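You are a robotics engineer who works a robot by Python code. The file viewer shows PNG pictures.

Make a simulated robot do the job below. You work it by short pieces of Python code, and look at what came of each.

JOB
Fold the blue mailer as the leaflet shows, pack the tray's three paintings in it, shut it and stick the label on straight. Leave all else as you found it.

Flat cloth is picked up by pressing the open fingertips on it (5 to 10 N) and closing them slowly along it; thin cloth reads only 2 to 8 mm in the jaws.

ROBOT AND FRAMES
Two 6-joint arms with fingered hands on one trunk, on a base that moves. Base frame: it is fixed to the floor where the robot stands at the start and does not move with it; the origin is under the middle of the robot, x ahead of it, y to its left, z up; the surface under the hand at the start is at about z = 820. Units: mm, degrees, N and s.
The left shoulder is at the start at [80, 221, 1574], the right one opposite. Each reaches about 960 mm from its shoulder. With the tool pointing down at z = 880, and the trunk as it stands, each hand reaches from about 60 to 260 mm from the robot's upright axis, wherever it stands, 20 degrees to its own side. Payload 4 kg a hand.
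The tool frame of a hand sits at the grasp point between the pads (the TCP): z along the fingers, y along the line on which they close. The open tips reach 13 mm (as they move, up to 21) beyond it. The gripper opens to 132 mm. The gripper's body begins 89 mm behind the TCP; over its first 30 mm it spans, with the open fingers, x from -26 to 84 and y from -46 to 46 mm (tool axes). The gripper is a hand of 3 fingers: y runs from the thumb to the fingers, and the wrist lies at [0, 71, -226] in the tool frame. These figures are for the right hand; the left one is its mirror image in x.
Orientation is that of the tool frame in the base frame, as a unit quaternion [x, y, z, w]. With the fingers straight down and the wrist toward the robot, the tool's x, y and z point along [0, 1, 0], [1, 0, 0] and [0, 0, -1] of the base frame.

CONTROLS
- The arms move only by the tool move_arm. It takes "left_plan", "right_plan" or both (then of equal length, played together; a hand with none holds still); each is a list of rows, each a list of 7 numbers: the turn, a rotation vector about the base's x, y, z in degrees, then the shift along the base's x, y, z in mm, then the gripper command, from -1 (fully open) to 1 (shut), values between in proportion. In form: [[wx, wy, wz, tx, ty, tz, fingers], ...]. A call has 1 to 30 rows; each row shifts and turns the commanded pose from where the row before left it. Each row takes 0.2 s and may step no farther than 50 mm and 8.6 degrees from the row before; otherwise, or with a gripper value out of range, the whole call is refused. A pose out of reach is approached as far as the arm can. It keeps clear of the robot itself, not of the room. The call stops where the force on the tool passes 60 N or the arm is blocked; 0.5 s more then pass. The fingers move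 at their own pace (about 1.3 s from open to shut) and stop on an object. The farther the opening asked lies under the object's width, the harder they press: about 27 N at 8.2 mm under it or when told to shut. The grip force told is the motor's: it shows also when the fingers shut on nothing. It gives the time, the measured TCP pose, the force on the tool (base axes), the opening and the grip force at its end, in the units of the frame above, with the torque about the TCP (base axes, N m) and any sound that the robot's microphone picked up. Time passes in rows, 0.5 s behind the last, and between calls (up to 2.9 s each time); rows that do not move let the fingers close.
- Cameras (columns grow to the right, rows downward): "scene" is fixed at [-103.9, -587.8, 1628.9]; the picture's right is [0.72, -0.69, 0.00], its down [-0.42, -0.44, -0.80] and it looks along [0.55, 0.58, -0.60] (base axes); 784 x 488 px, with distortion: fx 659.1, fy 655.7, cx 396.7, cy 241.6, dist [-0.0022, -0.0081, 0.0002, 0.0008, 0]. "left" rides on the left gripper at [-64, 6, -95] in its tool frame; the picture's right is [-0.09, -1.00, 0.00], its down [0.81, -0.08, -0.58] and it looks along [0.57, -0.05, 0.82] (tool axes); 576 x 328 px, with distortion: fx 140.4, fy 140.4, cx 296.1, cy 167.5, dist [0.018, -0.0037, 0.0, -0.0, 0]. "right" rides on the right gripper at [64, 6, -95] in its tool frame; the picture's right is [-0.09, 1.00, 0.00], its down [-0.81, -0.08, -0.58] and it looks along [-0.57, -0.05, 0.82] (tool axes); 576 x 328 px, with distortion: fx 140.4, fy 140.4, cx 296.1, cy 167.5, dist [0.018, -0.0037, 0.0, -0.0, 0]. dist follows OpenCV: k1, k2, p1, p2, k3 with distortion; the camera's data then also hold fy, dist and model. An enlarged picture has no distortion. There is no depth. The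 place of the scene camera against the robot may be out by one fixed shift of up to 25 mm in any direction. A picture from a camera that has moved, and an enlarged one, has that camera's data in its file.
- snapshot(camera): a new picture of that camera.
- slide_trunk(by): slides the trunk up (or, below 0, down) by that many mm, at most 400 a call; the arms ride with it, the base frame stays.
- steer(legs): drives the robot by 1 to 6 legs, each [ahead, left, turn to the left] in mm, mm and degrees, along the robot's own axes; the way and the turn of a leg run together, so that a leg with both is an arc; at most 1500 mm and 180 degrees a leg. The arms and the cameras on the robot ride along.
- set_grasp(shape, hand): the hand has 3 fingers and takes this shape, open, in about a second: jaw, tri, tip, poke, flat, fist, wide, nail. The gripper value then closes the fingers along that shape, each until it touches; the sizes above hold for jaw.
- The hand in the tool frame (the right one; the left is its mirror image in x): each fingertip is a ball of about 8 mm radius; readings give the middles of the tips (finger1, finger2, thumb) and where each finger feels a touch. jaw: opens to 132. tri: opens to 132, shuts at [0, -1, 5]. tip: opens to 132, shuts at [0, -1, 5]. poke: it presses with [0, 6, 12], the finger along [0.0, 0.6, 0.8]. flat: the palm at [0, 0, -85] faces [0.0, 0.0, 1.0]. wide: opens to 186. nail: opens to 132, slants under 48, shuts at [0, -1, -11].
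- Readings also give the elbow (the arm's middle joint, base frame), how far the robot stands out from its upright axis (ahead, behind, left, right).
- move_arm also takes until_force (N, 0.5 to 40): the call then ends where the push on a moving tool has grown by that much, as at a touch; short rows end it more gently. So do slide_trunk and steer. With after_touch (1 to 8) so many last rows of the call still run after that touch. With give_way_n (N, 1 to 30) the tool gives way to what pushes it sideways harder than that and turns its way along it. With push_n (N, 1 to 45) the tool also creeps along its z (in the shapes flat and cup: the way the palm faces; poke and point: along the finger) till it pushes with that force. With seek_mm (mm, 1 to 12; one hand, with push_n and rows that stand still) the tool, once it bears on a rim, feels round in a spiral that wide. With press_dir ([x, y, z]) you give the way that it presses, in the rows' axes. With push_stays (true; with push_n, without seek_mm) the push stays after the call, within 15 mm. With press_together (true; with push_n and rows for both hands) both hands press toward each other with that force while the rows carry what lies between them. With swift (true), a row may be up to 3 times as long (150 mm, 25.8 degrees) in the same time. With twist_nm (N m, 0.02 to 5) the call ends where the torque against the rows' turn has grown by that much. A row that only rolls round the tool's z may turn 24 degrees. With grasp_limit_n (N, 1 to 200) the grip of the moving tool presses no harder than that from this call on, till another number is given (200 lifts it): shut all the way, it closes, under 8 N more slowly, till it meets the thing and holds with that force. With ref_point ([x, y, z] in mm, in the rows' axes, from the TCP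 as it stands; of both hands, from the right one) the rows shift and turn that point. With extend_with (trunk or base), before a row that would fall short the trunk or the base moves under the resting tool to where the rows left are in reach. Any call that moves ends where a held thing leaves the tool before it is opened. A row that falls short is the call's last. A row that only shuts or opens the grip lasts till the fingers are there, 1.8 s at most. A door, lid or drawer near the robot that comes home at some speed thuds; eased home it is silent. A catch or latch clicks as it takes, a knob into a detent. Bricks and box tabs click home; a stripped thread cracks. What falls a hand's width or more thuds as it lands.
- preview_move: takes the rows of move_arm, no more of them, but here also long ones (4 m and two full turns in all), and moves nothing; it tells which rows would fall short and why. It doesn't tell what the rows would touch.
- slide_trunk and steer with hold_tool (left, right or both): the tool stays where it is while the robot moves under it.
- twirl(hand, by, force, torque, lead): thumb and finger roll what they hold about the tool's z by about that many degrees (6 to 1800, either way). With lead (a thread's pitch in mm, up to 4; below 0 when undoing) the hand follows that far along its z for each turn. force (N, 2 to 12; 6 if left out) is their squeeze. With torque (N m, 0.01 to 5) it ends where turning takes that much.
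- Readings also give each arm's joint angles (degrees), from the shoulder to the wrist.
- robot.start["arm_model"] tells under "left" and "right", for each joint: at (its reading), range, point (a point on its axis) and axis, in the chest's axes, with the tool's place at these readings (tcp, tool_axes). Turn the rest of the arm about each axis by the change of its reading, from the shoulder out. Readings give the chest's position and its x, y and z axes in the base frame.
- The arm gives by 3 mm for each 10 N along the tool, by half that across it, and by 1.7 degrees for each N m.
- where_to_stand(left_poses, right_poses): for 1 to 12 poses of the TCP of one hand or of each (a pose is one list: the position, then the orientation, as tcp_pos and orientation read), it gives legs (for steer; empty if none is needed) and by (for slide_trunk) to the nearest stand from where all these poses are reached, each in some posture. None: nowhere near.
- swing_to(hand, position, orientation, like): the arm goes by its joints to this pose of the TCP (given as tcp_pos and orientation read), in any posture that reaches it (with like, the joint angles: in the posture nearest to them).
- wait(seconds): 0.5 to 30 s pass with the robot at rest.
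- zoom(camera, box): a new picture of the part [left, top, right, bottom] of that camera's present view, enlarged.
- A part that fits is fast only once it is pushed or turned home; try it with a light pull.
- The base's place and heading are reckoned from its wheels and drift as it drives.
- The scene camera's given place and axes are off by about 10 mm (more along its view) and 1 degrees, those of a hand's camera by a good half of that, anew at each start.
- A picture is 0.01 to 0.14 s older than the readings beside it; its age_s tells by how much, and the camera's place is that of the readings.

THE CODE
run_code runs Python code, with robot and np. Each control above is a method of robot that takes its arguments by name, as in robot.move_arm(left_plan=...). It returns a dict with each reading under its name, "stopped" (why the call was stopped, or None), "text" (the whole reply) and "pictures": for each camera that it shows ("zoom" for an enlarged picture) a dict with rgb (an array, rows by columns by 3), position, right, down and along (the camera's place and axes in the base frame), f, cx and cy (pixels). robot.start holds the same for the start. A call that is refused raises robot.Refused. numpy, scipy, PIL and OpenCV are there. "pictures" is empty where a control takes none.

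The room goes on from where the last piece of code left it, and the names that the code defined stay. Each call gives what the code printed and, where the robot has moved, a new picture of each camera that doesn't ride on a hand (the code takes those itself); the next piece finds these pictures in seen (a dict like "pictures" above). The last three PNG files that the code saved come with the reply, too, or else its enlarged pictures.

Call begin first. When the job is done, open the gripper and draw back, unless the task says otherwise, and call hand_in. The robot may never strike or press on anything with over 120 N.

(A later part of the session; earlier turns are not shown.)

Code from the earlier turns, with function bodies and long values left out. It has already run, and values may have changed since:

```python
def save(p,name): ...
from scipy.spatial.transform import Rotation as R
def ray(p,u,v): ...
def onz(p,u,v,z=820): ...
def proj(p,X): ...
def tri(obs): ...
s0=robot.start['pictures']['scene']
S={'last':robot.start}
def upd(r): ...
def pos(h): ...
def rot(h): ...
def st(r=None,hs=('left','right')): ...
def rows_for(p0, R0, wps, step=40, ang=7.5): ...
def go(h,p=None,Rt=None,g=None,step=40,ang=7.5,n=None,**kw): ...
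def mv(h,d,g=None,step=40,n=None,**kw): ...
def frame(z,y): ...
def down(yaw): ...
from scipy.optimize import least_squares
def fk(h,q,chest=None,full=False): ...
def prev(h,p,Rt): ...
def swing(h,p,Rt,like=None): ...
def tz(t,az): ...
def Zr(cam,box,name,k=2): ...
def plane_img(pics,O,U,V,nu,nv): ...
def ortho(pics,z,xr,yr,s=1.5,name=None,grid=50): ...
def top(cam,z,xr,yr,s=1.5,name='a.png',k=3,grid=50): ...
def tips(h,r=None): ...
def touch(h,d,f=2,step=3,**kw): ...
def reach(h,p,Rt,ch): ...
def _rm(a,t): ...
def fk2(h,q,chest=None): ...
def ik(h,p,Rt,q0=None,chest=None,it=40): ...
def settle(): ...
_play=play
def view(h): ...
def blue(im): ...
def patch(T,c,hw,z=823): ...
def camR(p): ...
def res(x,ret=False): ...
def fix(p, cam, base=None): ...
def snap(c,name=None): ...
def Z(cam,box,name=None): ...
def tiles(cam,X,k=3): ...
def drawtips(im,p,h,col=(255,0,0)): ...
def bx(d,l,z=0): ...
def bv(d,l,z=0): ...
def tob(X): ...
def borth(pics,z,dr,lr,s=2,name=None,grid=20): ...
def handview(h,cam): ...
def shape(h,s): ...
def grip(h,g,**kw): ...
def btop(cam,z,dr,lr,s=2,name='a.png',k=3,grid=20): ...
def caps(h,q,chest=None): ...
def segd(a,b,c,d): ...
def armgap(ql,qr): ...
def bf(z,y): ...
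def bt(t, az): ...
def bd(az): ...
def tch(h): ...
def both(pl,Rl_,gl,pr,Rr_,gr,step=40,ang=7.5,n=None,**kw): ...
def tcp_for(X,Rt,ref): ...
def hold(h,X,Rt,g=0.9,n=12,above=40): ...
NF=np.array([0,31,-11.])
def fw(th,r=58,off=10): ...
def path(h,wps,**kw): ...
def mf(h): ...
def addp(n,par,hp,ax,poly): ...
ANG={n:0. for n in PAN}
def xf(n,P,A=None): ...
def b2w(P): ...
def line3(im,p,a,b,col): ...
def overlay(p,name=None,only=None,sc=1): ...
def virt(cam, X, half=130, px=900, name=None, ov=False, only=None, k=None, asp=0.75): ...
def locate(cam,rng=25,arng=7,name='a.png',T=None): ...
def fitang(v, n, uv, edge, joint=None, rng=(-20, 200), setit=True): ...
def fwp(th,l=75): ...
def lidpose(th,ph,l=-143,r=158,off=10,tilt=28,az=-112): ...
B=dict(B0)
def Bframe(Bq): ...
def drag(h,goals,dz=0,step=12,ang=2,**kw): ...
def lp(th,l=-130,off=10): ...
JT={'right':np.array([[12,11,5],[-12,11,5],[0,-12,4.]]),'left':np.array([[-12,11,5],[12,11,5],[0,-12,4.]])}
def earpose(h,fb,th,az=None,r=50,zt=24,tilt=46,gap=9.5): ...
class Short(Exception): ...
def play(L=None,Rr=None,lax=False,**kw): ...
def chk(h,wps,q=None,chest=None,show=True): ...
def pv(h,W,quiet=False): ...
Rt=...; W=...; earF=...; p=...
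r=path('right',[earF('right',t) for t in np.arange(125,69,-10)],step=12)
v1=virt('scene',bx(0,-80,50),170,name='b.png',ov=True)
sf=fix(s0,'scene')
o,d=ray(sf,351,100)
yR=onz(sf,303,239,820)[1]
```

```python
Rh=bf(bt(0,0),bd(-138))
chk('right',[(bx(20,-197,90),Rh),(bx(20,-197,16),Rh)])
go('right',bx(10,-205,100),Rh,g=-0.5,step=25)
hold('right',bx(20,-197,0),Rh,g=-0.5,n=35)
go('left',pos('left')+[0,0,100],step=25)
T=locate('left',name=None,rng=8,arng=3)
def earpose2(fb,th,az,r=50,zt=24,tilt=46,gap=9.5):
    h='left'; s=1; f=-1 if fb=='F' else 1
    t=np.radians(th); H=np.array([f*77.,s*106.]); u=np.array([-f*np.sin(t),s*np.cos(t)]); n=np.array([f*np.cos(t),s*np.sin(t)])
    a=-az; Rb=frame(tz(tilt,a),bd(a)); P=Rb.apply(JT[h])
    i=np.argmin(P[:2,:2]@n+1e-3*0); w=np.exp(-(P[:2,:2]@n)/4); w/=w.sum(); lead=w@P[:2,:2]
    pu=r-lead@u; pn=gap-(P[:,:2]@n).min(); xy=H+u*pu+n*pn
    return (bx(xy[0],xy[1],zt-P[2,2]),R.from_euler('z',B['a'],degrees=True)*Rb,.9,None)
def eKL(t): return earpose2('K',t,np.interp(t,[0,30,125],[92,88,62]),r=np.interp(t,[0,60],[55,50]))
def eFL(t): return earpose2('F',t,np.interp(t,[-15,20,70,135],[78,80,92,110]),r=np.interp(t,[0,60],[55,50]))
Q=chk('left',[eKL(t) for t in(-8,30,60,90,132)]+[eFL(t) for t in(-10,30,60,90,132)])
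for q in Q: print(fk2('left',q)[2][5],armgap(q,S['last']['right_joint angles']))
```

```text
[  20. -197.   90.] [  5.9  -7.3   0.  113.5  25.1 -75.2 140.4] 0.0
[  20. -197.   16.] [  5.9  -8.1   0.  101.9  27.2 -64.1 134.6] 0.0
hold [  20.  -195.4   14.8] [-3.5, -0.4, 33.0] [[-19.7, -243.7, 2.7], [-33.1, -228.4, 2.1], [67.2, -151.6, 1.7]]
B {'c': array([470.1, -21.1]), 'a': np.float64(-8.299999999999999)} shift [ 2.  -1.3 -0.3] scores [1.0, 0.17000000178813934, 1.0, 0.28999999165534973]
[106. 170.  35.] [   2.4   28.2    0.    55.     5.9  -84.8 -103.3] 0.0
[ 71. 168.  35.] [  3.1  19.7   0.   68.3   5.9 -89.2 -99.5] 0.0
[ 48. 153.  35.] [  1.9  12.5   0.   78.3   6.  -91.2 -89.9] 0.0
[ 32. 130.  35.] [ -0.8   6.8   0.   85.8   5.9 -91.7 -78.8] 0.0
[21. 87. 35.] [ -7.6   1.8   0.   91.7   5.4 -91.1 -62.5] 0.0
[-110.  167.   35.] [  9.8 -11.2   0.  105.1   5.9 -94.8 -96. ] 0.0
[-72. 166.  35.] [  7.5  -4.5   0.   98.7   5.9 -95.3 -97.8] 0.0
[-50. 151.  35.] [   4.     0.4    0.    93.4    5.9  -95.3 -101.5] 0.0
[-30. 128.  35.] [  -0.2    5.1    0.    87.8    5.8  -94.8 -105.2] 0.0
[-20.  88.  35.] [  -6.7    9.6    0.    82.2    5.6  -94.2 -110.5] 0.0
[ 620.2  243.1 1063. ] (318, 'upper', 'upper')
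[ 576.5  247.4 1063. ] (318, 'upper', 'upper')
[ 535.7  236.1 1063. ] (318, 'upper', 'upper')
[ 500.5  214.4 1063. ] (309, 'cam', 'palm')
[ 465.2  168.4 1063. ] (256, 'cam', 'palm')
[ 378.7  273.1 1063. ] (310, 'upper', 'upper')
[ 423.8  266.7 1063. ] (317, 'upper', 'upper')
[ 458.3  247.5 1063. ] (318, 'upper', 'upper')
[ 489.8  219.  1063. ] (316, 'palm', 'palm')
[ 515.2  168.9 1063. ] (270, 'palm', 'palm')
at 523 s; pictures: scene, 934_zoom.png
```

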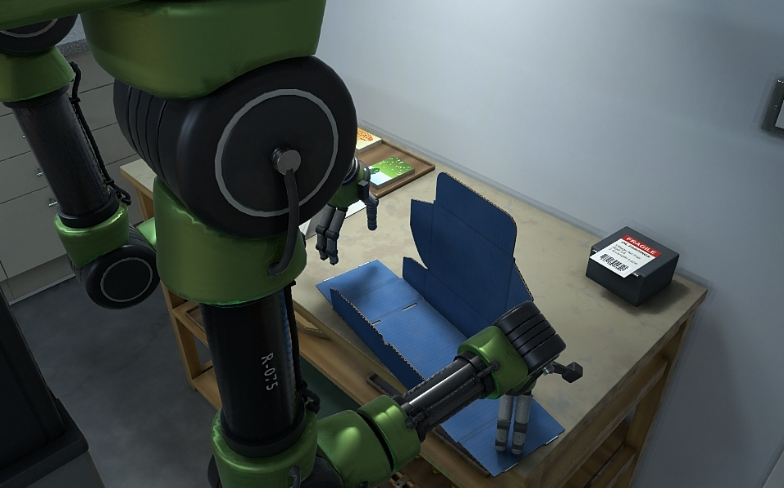

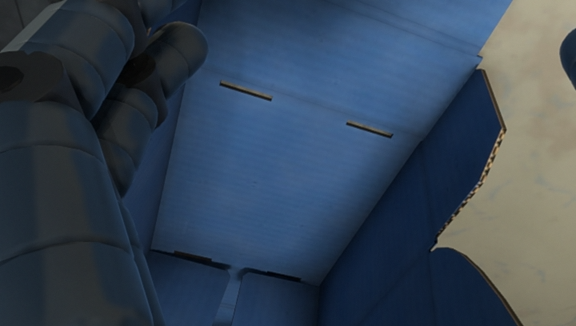

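```python
p,Rt,_,_=eKL(-10)
W=[(bx(40,225,120),Rt,.9,None),(p+bv(5,45,25),Rt,.9,None)]
assert pv('left',W)
path('left',W,step=25); r=go('left',p,Rt,step=12,until_force=3); print(r['stopped'],tob(tips('left'))); assert not r['stopped']
for a,b in [(-10,45),(45,132)]:
    r=path('left',[eKL(t) for t in list(np.arange(a+5,b-1,5))+[b]],step=12)
    print(b,r['stopped'],mf('left'),tch('left'))
ANG.update(KL=132)
overlay(snap('left'),'left.png',sc=2)
r=path('left',[eKL(t) for t in np.arange(122,69,-10)],step=12)
go('left',bx(20,195,90),step=25)
ANG.update(KL=90)
v=virt('left',bx(0,106,35),120,name='a.png',ov=True)
```

```text
every row is in reach
None [[ 96.2 159.7  40. ]
 [119.9 158.9  40.7]
 [108.6 176.4  25.1]]
45 None [ 1.2  0.5 -0.2] [[40.8, 142.8, 59.9], None, None]
132 None [-0.1  1.   0.5] [None, [43.8, 74.1, 65.0], None]
at 543 s; pictures: scene, left.png, a.png
```

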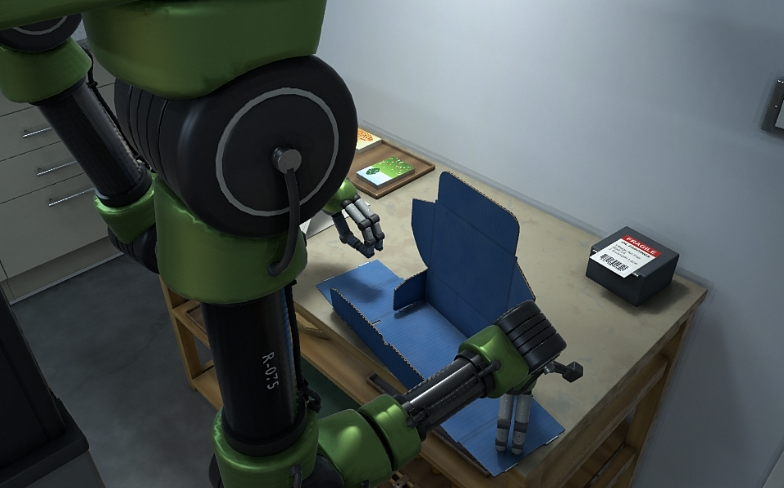

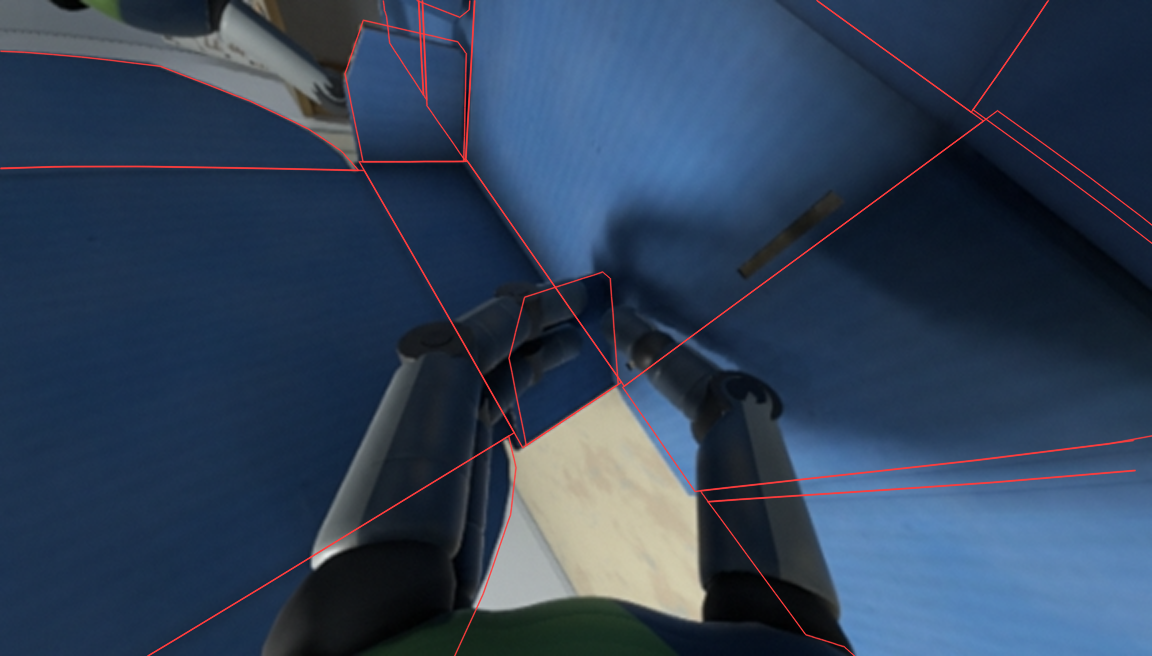

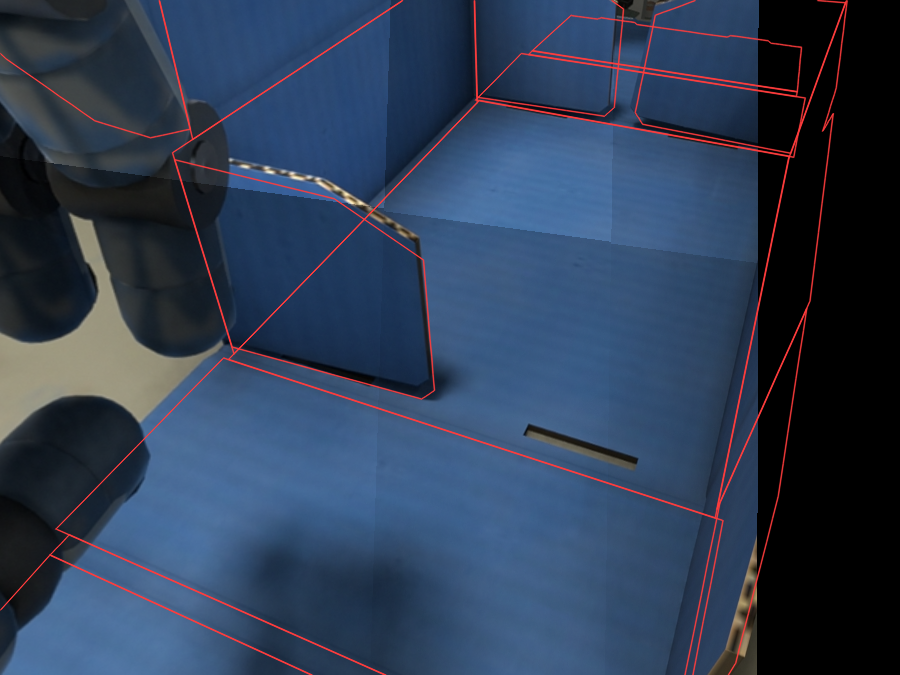

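```python
ANG.update(KL=95)
p,Rt,_,_=eFL(-10)
W=[(bx(-40,200,115),Rt,.9,None),(p+bv(-3,15,75),Rt,.9,None)]
assert pv('left',W+[(p,Rt,.9,None)])
path('left',W,step=25); r=go('left',p,Rt,step=12,until_force=3); print(r['stopped'],tob(tips('left'))); assert not r['stopped']
for a,b in [(-10,45),(45,126)]:
    r=path('left',[eFL(t) for t in list(np.arange(a+5,b-2,5))+[b]],step=12)
    print(b,r['stopped'],mf('left'),tch('left'))
r=path('left',[eFL(t) for t in np.arange(116,69,-10)],step=12)
go('left',bx(-20,195,90),step=25)
go('left',bx(-10,150,130),bf(bt(0,0),bd(-150)),g=-0.5,step=25)
T=locate('left',name=None,rng=8,arng=3)
ANG.update(FL=90)
v=virt('left',bx(0,106,35),110,name='a.png',ov=True)
v1=virt('scene',bx(0,60,50),170,name='b.png',ov=True)
```

```text
every row is in reach
None [[-119.9  153.8   39.3]
 [ -95.7  158.5   39. ]
 [-111.   172.8   23.5]]
45 None [-1.   1.3 -0.1] [None, [-42.7, 140.7, 40.8], None]
126 None [ 0.7  0.8 -0.2] [[-39.0, 80.3, 60.6], None, None]
B {'c': array([472. , -21.8]), 'a': np.float64(-7.999999999999998)} shift [ 2.  -0.4  0.3] scores [0.18000000715255737, 0.2800000011920929, 0.11999999731779099, 0.2199999988079071]
at 566 s; pictures: scene, a.png, b.png
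```

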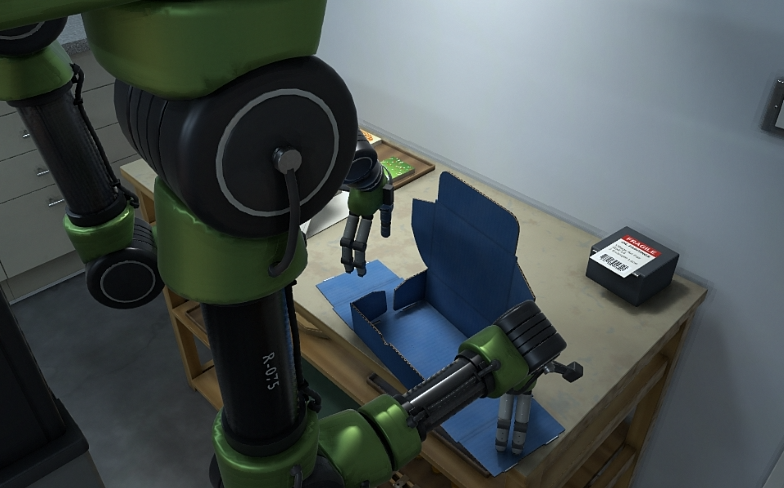

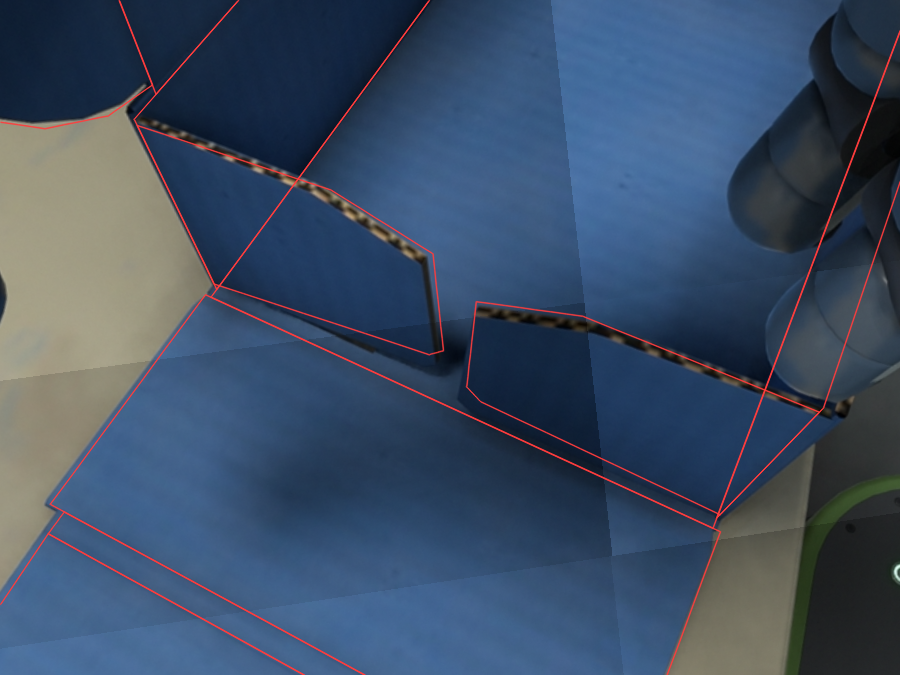

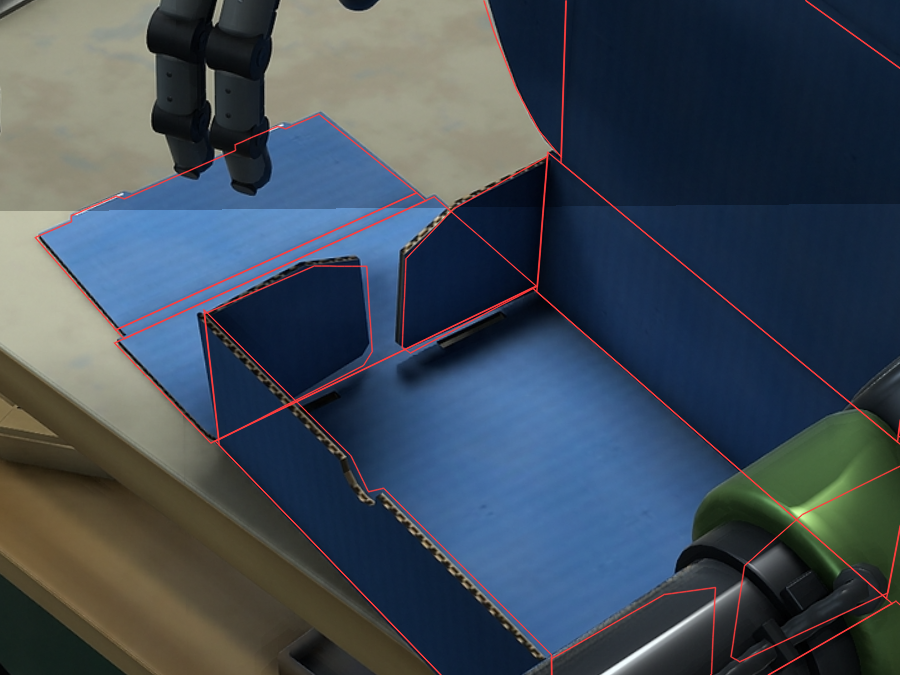

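```python
ANG.update(FL=87,KL=93,F=86)
go('right',pos('right')+[0,0,40],step=20)
Rv=bf(bt(35,70),bd(-115))
chk('right',[(bx(10,-240,110),Rv)])
go('right',bx(10,-240,110),Rv,step=25,g=-1)
v=virt('right',bx(60,-110,120),170,name='a.png',ov=True)
v1=virt('scene',bx(60,-40,130),220,name='b.png',ov=True)
```

```text
[  10. -240.  110.] [ 35.8  -6.    0.  102.3  75.2 -95.2  98.8] 0.0
at 570 s; pictures: scene, a.png, b.png
```

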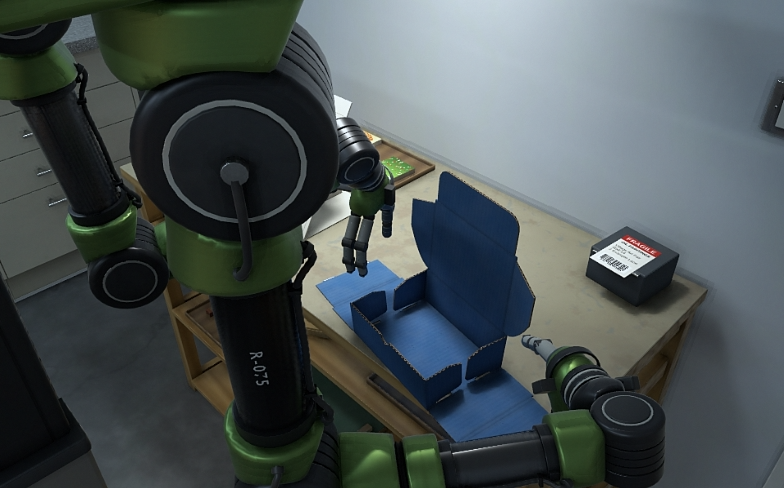

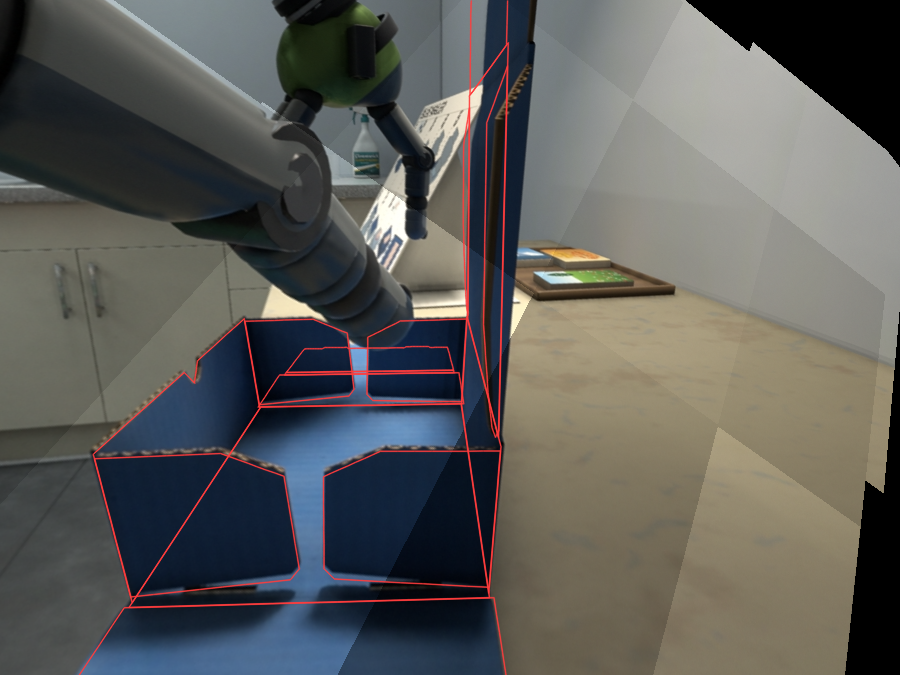

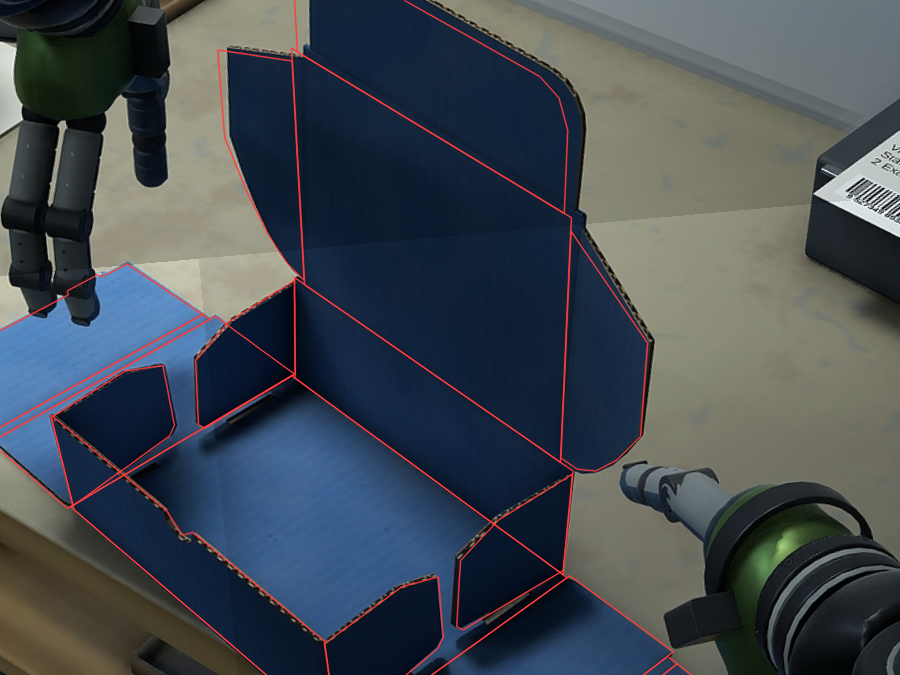

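```python
ANG['Lid']=0; fitang(v,'Lid',(532,45),[(299.5,-97.5)],rng=(-30,30)); fitang(v,'DR',(500,120),[(270,-159.5)],rng=(-30,50))
for pt in [(166,-127),(186,-143),(214,-159.5),(270,-159.5)]: print(xf('DR',[[*pt,1.5]]))
overlay(v,'a.png');
```

```text
Lid [(0.8, -0.5)]
DR [(0.1, 15.5)]
[[  73.9 -125.9   90.9]]
[[  70.9 -141.3  111.1]]
[[  68.2 -157.2  139.3]]
[[  71.6 -157.2  195.2]]
at 570 s; pictures: a.png
```

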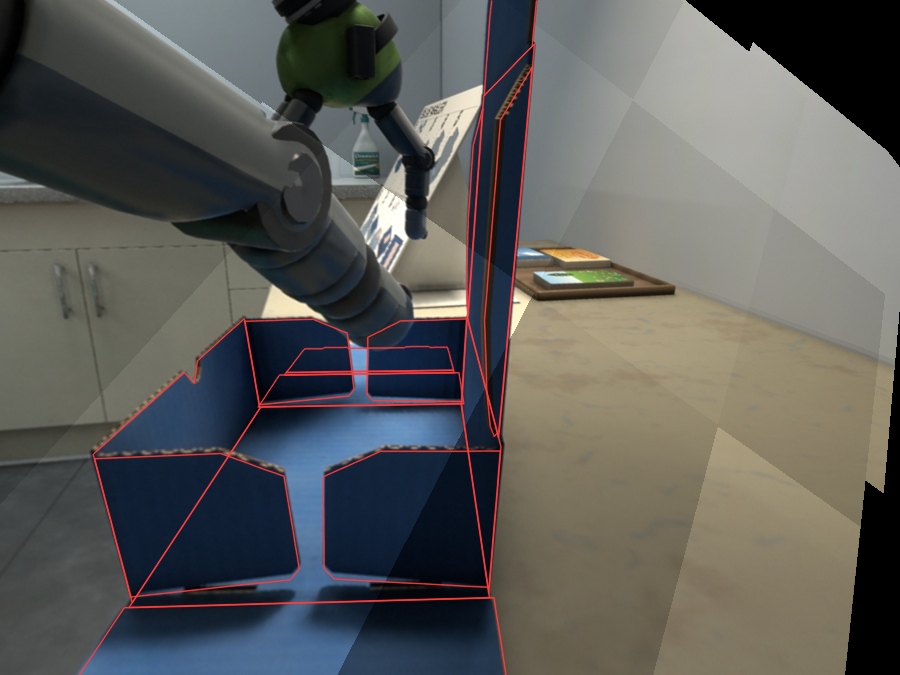

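```python
ANG.update(Lid=0,DR=15)
Rh=bf(bt(20,180+8),bd(188))
W=[(bx(-15,55,130),Rh,.9,None),(bx(-10,52,45),Rh,.9,None),(bx(6,52,40),Rh,.9,None),(bx(6,52,18),Rh,.9,None)]
chk('left',W); assert pv('left',W)
go('left',bx(-25,75,135),bf(bt(0,0),bd(-170)),g=.9,step=25); grip('left',.9)
path('left',[(bx(-25,55,125),Rh,.9,None),(bx(-20,52,45),Rh,.9,None)],step=20)
r=touch('left',[0,0,-20],2,3); print(tob(pos('left')),tch('left'))
r=go('left',bx(6,52,26),step=6,until_force=3); print(r['stopped'],tob(pos('left')),tch('left'))
r=touch('left',[0,0,-14],2,2); print(tob(pos('left')),tch('left'))
r=play(L=[[0]*6+[.9]]*4,push_n=18,push_stays=True,press_dir=[0,0,-1]); print(r['left_force'],tch('left'))
v=virt('right',bx(60,-110,120),170,name='a.png',ov=True)
```

```text
[-15.  55. 130.] [ -24.7   11.     0.   101.3   -8.1  -94.  -157.1] 0.0
[-10.  52.  45.] [ -24.9    9.8    0.    88.5   -8.3  -80.2 -154.9] 0.0
[ 6. 52. 40.] [ -24.4   12.2    0.    84.5   -8.2  -78.6 -155.3] 0.0
[ 6. 52. 18.] [ -24.4   12.3    0.    80.7   -8.3  -74.9 -154.7] 0.0
every row is in reach
[-21.5  51.2  24.2] None
None [ 7.5 52.6 25.4] None
[ 7.2 52.7 20.8] None
[3.5, 2.2, 18.5] [None, None, [14.1, 54.1, 3.4]]
at 585 s; pictures: scene, a.png
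```

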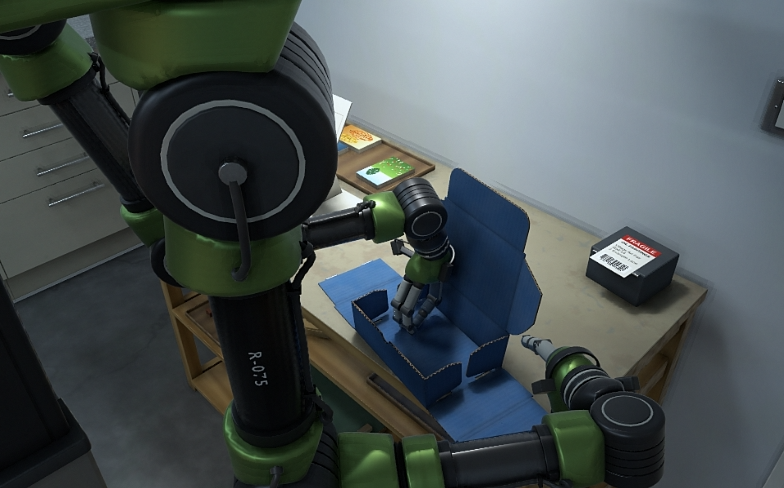

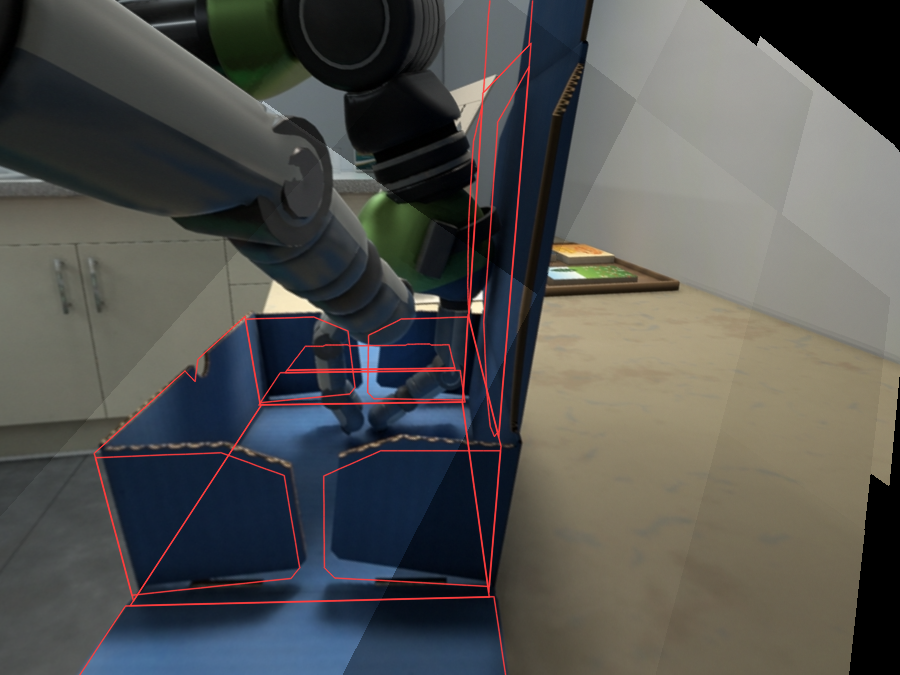

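```python
B['c']=bx(2,0)[:2]; ANG.update(K=82,Lid=-2)
shape('right','nail')
def sidept(s,th,r,off=9.5,psi=0):
    # point outside the side panel; r measured from the side hinge along the unfolded panel
    t=np.radians(th); u=-r*np.cos(t)-off*np.sin(t); z=1.5+r*np.sin(t)-off*np.cos(t); return s*(109-u),z
def hookR(th,r=None,d=None,az=None,off=9.5):
    r=r or 126; d=np.interp(th,[5,25],[-59,-30]) if d is None else d; az=np.interp(th,[5,40],[50,78]) if az is None else az
    l,z=sidept(-1,th,r,off); Rt=bf(bt(28,az),bd(az+180)); return (tcp_for(bx(d,l,z),Rt,NF),Rt,.3,None)
p,Rt,_,_=hookR(0,off=13)
W=[(p+bv(-28,-28,75),Rt,.3,None),(p+bv(-28,-28,0),Rt,.3,None),(p,Rt,.3,None)]
chk('right',W+[hookR(t) for t in(25,45,70,90)]); ok=pv('right',W+[hookR(t) for t in(25,45,70,90)])
print((p+Rt.apply([[12,31,-11],[-12,31,-11]])))
```

```text
[ -66. -238.   68.] [ 38.5 -24.1   0.  113.8  67.6 -81.1  93.4] 0.0
[ -66. -238.   -7.] [ 38.5 -21.7   0.   99.3  69.8 -76.8  81.9] 0.0
[ -38. -210.   -7.] [ 29.2 -19.8   0.   98.   70.6 -68.3  85.7] 0.0
[ -17. -197.   51.] [ 27.1 -12.5   0.  102.   67.8 -85.3  91.5] 0.0
[ -23. -173.   89.] [ 23.2  -9.5   0.  105.6  68.2 -95.3  94.6] 0.0
[ -23. -129.  121.] [ 15.4 -10.6   0.  112.   67.4 -90.1 102.4] 0.0
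[-23. -87. 132.] [  7.5 -10.8   0.  114.   65.5 -83.8 107.1] 0.0
right hand would fall short: row 3 (row 3: the arm would meet the robot's body; short by 5.0 mm and 1.0 degrees; another posture of the arm reaches the last pose; with extend_with the robot looks for a place from which the rows are in reach)
[[ 390.9 -255.4  808.5]
 [ 374.8 -237.6  808.5]]
at 586 s; pictures: scene
```

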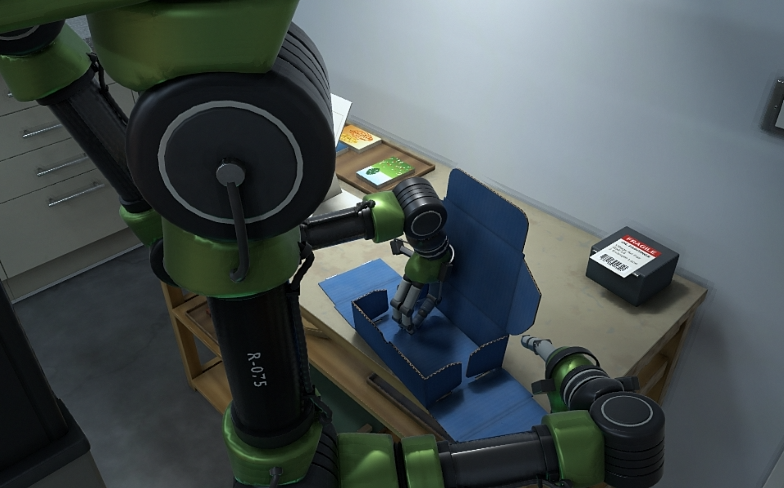

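```python
def hookR(th,r=None,d=None,az=None,off=9.5):
    r=r or 128; d=np.interp(th,[5,25],[-61,-30]) if d is None else d; az=np.interp(th,[5,40],[62,78]) if az is None else az
    l,z=sidept(-1,th,r,off); Rt=bf(bt(28,az),bd(az+180)); return (tcp_for(bx(d,l,z),Rt,NF),Rt,.3,None)
p,Rt,_,_=hookR(0,off=13)
W=[(p+bv(-5,-42,65),Rt,.3,None),(p+bv(-5,-42,0),Rt,.3,None),(p,Rt,.3,None)]
print((p+Rt.apply([[12,31,-11],[-12,31,-11]])))
assert pv('right',W+[hookR(t) for t in(25,45,70,90)])
path('right',W[:1],step=25); r=path('right',W[1:2],step=12,until_force=3); assert not r['stopped']
r=path('right',W[2:],step=8,until_force=3); print(r['stopped'],tob(tips('right')),tch('right'))
snap('right','right.png');
```

```text
[[ 390.3 -255.3  808.5]
 [ 370.9 -241.2  808.5]]
every row is in reach
None [[ -51.7 -243.2   -9.9]
 [ -72.9 -232.    -9.8]
 [ -36.5 -188.1   19.9]] None
at 596 s; pictures: scene, right.png
```

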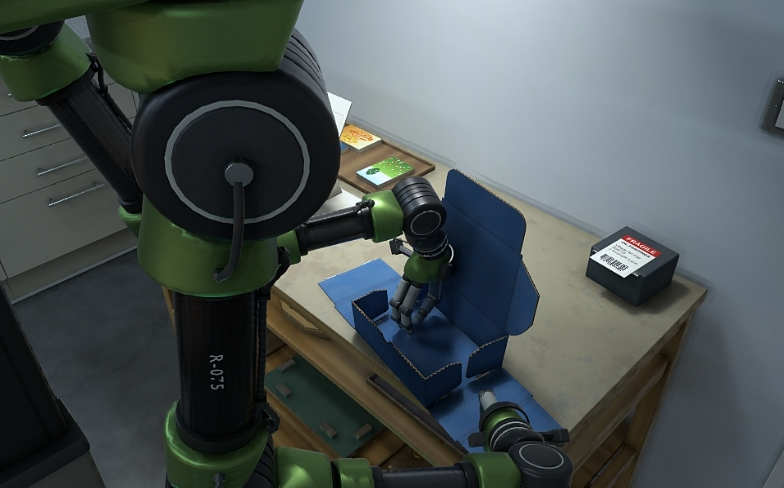

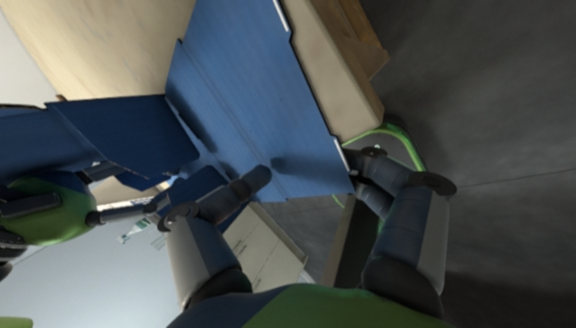

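```python
for a,b in [(0,30),(30,65)]:
    r=path('right',[hookR(t,r=np.interp(t,[0,40],[128,124])) for t in np.arange(a+5,b+1,5)],step=12)
    print(b,r['stopped'],mf('right'),mf('left'),tch('right'))
ANG.update(SR=55,PR=12,IR=12)
overlay(snap('right'),'right.png',sc=2)
v1=virt('scene',bx(0,-100,70),170,name='b.png',ov=True)
```

```text
30 None [-0.6 -0.2 -1.4] [-5.   2.1 19. ] [None, [-41.4, -213.7, 61.7], None]
65 None [ 0.  -0.8 -0.2] [-5.9  2.  18.4] [None, [-41.9, -160.8, 111.2], None]
at 601 s; pictures: scene, right.png, b.png
```

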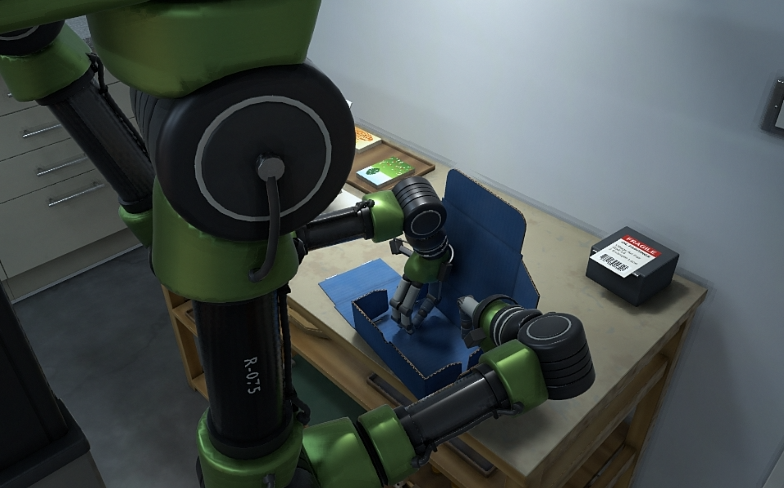

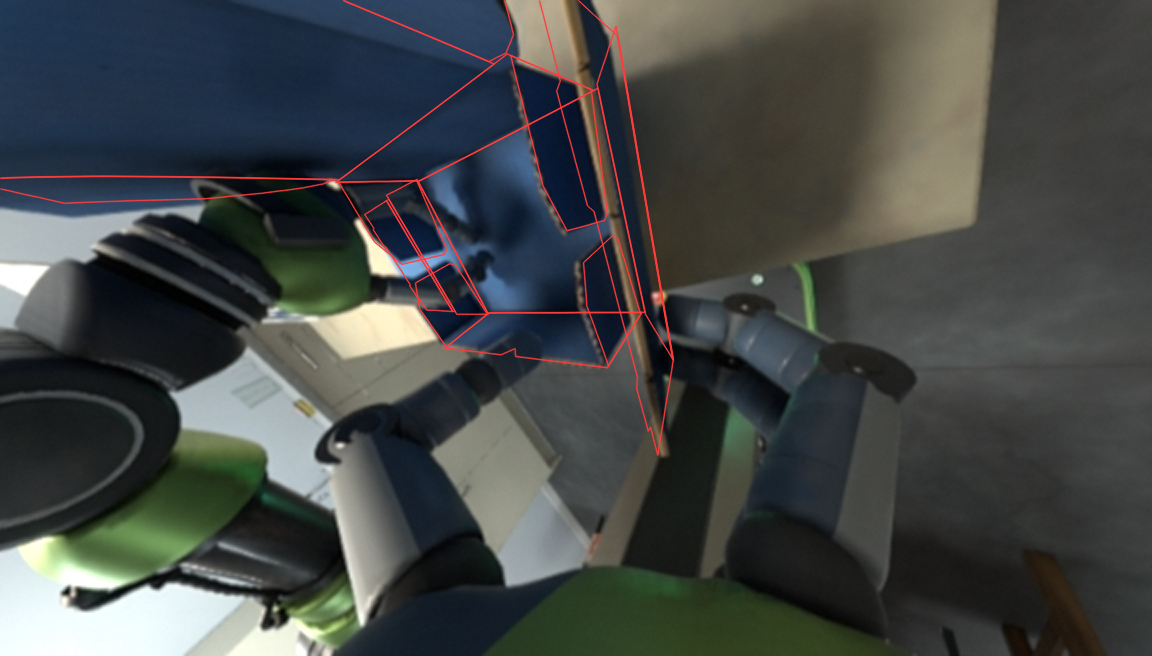

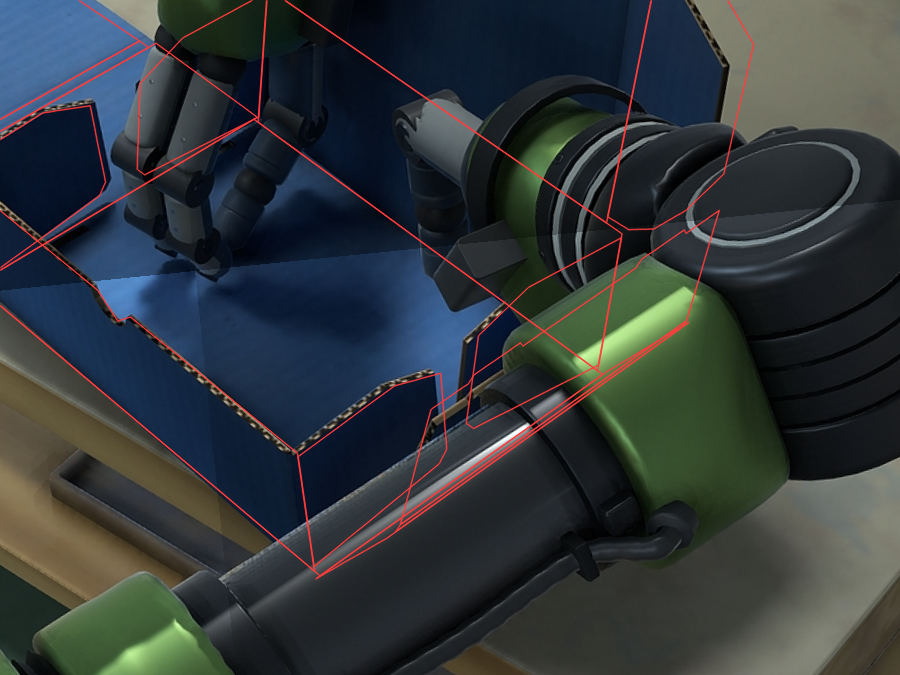

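```python
fitang(v1,'DR',(727,66),[(270,-159.5)],'Lid',rng=(-30,30))
for pt in [(166,-127),(186,-143),(214,-159.5)]: print(xf('DR',[[*pt,1.5]]))
for a,b in [(65,85),(85,102)]:
    r=path('right',[hookR(t,r=124) for t in list(np.arange(a+5,b-2,5))+[b]],step=10)
    print(b,r['stopped'],mf('right'),mf('left'),tch('right'))
ANG.update(SR=90,PR=12,IR=12)
overlay(snap('right'),'right.png',sc=2)
v=virt('left',bx(0,-106,50),130,name='a.png',ov=True)
```

```text
Lid [(1.3, 5.0)]
[[  80.2 -126.    90.2]]
[[  77.1 -141.4  110.4]]
[[  74.3 -157.4  138.6]]
85 None [-0.1 -0.9 -0.3] [-5.4  1.9 17.9] [None, [-41.9, -119.3, 119.0], None]
102 None [ 0.8 -2.4  0.1] [-5.4  1.6 17.2] [None, [-46.8, -84.7, 120.7], None]
at 607 s; pictures: scene, right.png, a.png
```

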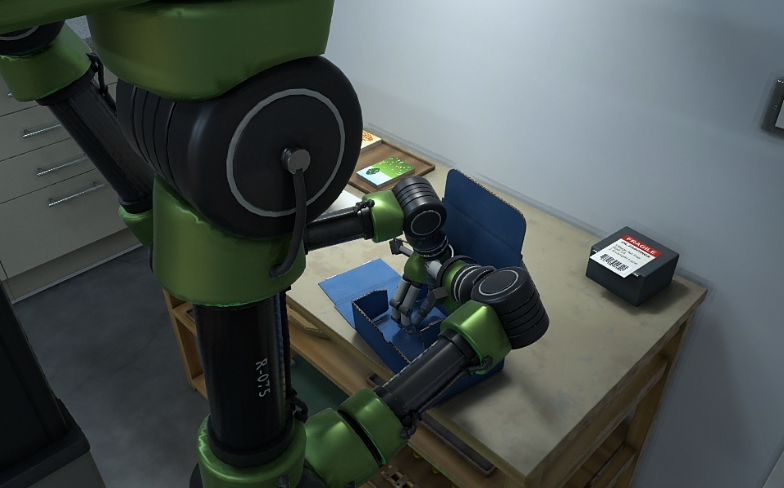

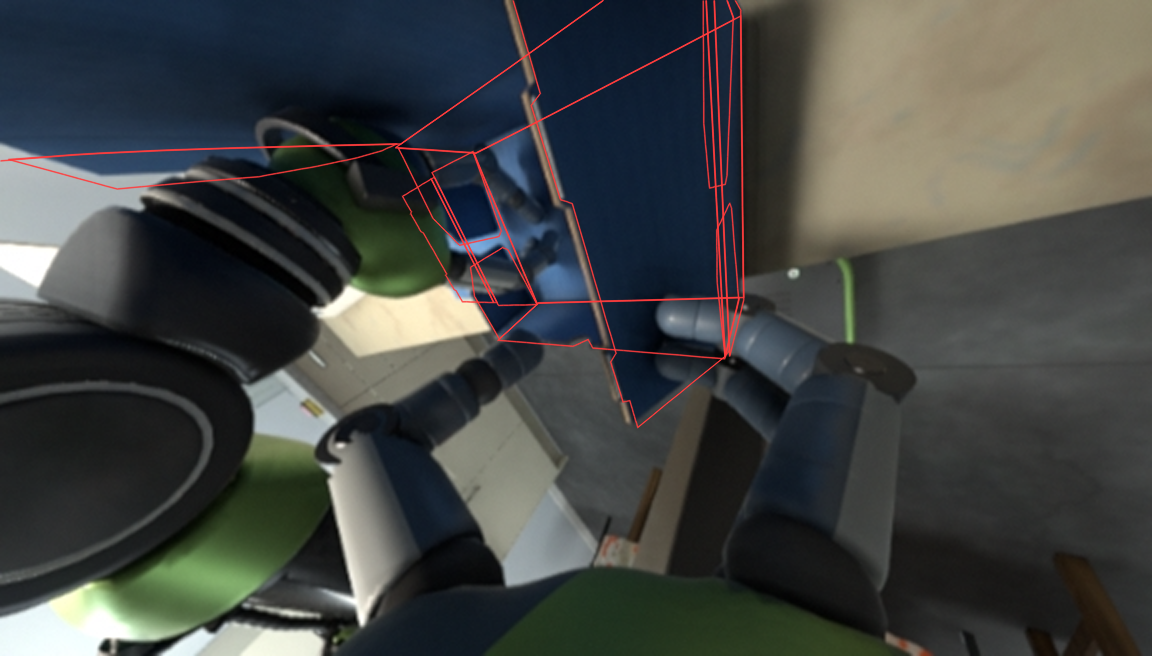

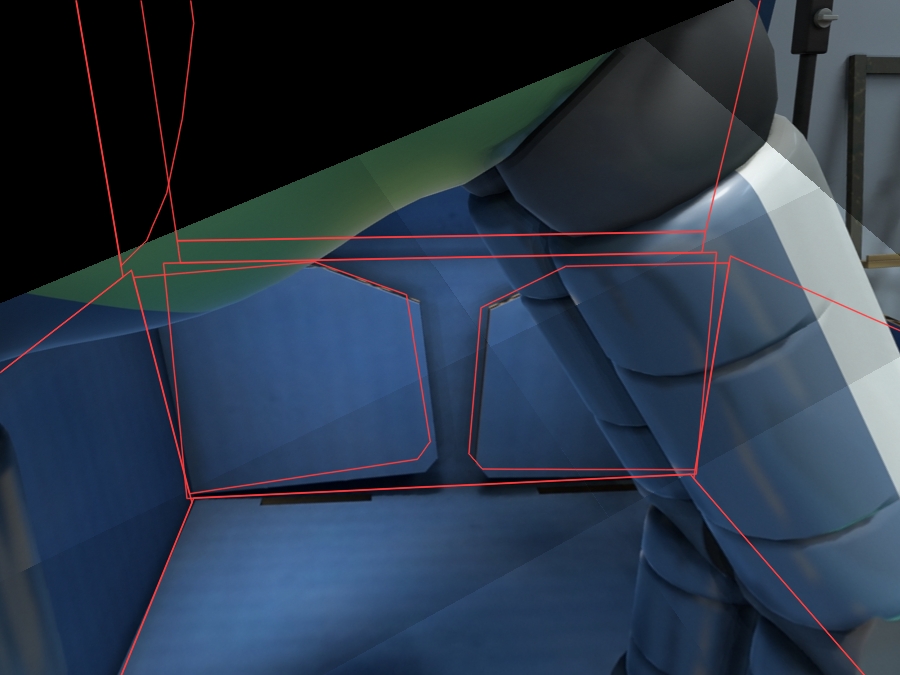

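```python
tt=tips('left')[2]; Rn=R.from_rotvec(bv(0,1)*5,degrees=True)
pn=tt+Rn.apply(pos('left')-tt); rows=rows_for(pos('left'),rot('left'),[(pn,Rn*rot('left'),.9,5)])+[[0]*6+[.9]]*2
r=play(L=rows,push_n=18,push_stays=True,press_dir=[0,0,-1]); st(r,['left']); print(tch('left'))
r=path('right',[hookR(t,r=124) for t in np.arange(95,44,-5)],step=15); print(mf('right'),tch('right'))
go('right',pos('right')-rot('right').apply([0,-6,5]),g=-0.2,n=3); grip('right',-0.2)
go('right',pos('right')+bv(-5,-25,70),step=20)
ANG.update(SR=55,PR=0,IR=0,K=82,Lid=2)
v=virt('right',bx(20,-130,70),150,name='a.png',ov=True)
v1=virt('scene',bx(0,-100,90),190,name='b.png',ov=True)
```

```text
left [487.9  29.1 842.9] y [-0.91, -0.0, 0.41] z [-0.41, 0.01, -0.91] F [-2.8, 1.8, 18.4] w 6.6 g 0.1 J [-23.9, 15.2, 0.0, 77.3, -6.7, -78.6, -155.8]
t 608.1 stopped None ["left joints allow a turn about the tool's z of: [10.0, -110.0]"]
[None, None, [13.5, 51.3, 3.5]]
[-0.2  0.1  0.4] None
at 616 s; pictures: scene, a.png, b.png
```

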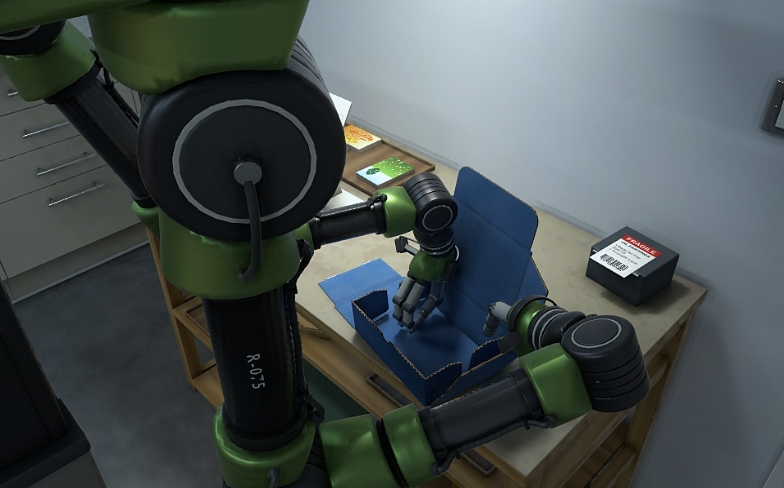

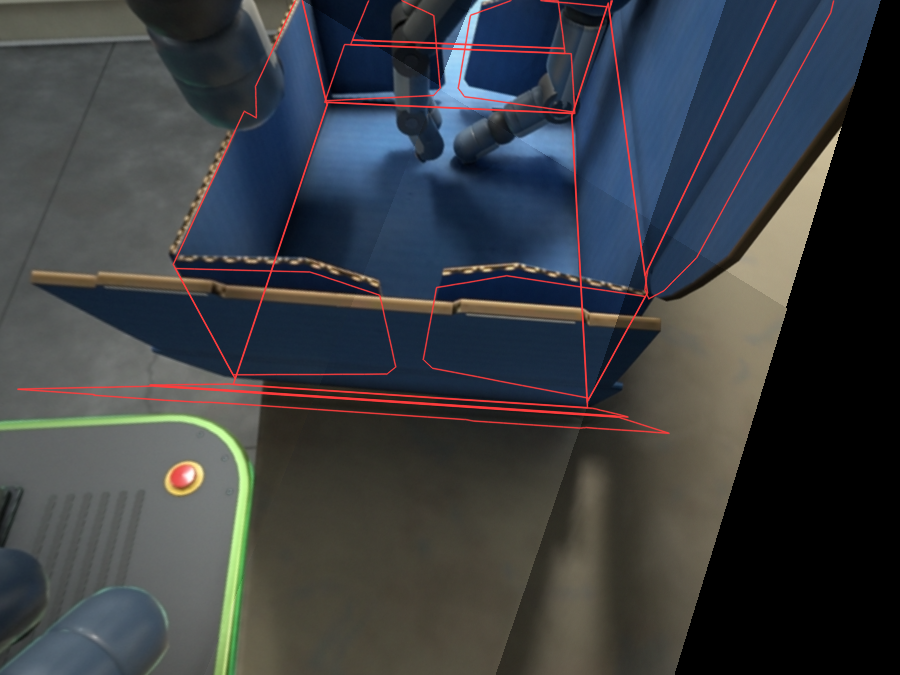

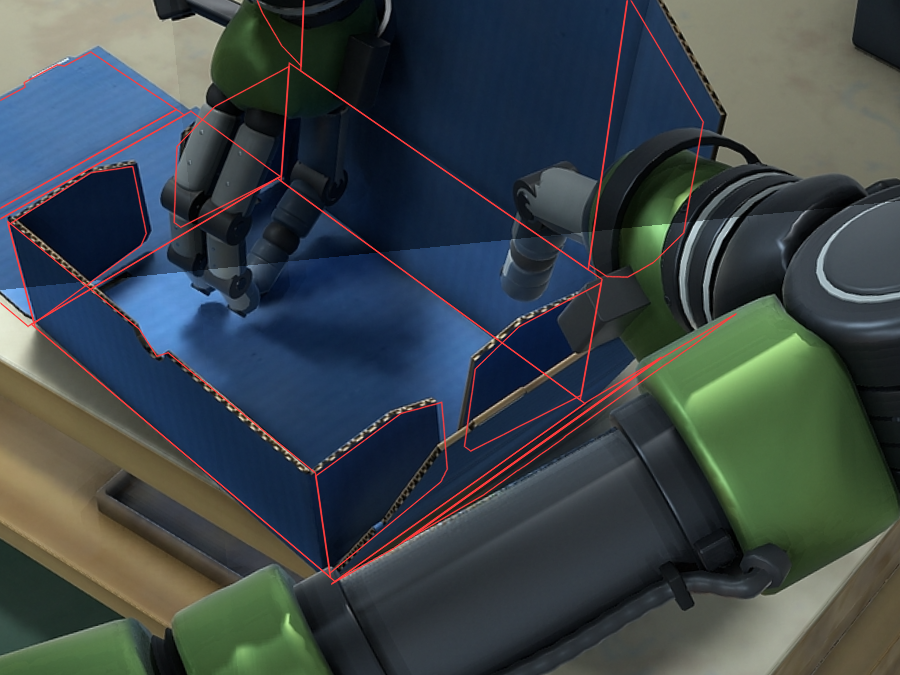

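```python
def fit(obs,free,prior=None):
    names=list(free); x0=[]
    for n in names: x0.append({'x':B['c'][0],'y':B['c'][1],'a':B['a']}[n] if n in('x','y','a') else ANG[n])
    x0=np.array(x0,float); rays=[ray(v,*uv) for v,n,pt,uv in obs]
    def setx(x):
        for n,t in zip(names,x):
            if n=='x': B['c']=np.array([t,B['c'][1]])
            elif n=='y': B['c']=np.array([B['c'][0],t])
            elif n=='a': B['a']=float(t)
            else: ANG[n]=float(t)
    def f(x,ret=False):
        setx(x); e=[np.cross(b2w(xf(n,[[pt[0],pt[1],pt[2] if len(pt)>2 else 1.5]]))[0]-o,d) for (v,n,pt,uv),(o,d) in zip(obs,rays)]
        if ret: return np.linalg.norm(e,axis=1)
        return np.r_[np.concatenate(e),(x-x0)*0.03]
    s=least_squares(f,x0); e=f(s.x,True); print({n:round(float(t),1) for n,t in zip(names,s.x)},'res',e)
fit([(v,'F',(-148,-106),(173,259)),(v1,'F',(-148,106),(11,213)),(v1,'F',(-148,-106),(313,468)),(v1,'IL',(71.5,256.5),(97,46)),(v,'IR',(-71.5,-256.5),(32,276)),(v,'IR',(71.5,-256.5),(661,324)),(v,'SR',(79,-180.5),(622,386)),(v,'FR',(-130,-178.5),(380,281)),(v,'KR',(130,-178.5),(442,271)),(v1,'KR',(130,-178.5),(471,357)),(v1,'FR',(-130,-178.5),(436,400)),(v1,'DR',(270,-159.5),(724,113))],['x','y','a','F','K','SR','IR','FR','KR','Lid'])
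overlay(v,'a.png');
```

```text
{'x': 475.0, 'y': -21.1, 'a': -9.0, 'F': 86.8, 'K': 79.7, 'SR': 63.0, 'IR': 2.7, 'FR': 95.0, 'KR': 96.4, 'Lid': -0.5} res [0.7 0.7 0.9 1.1 0.5 0.3 0.5 2.1 0.7 0.5 1.7 1. ]
at 616 s; pictures: a.png
```

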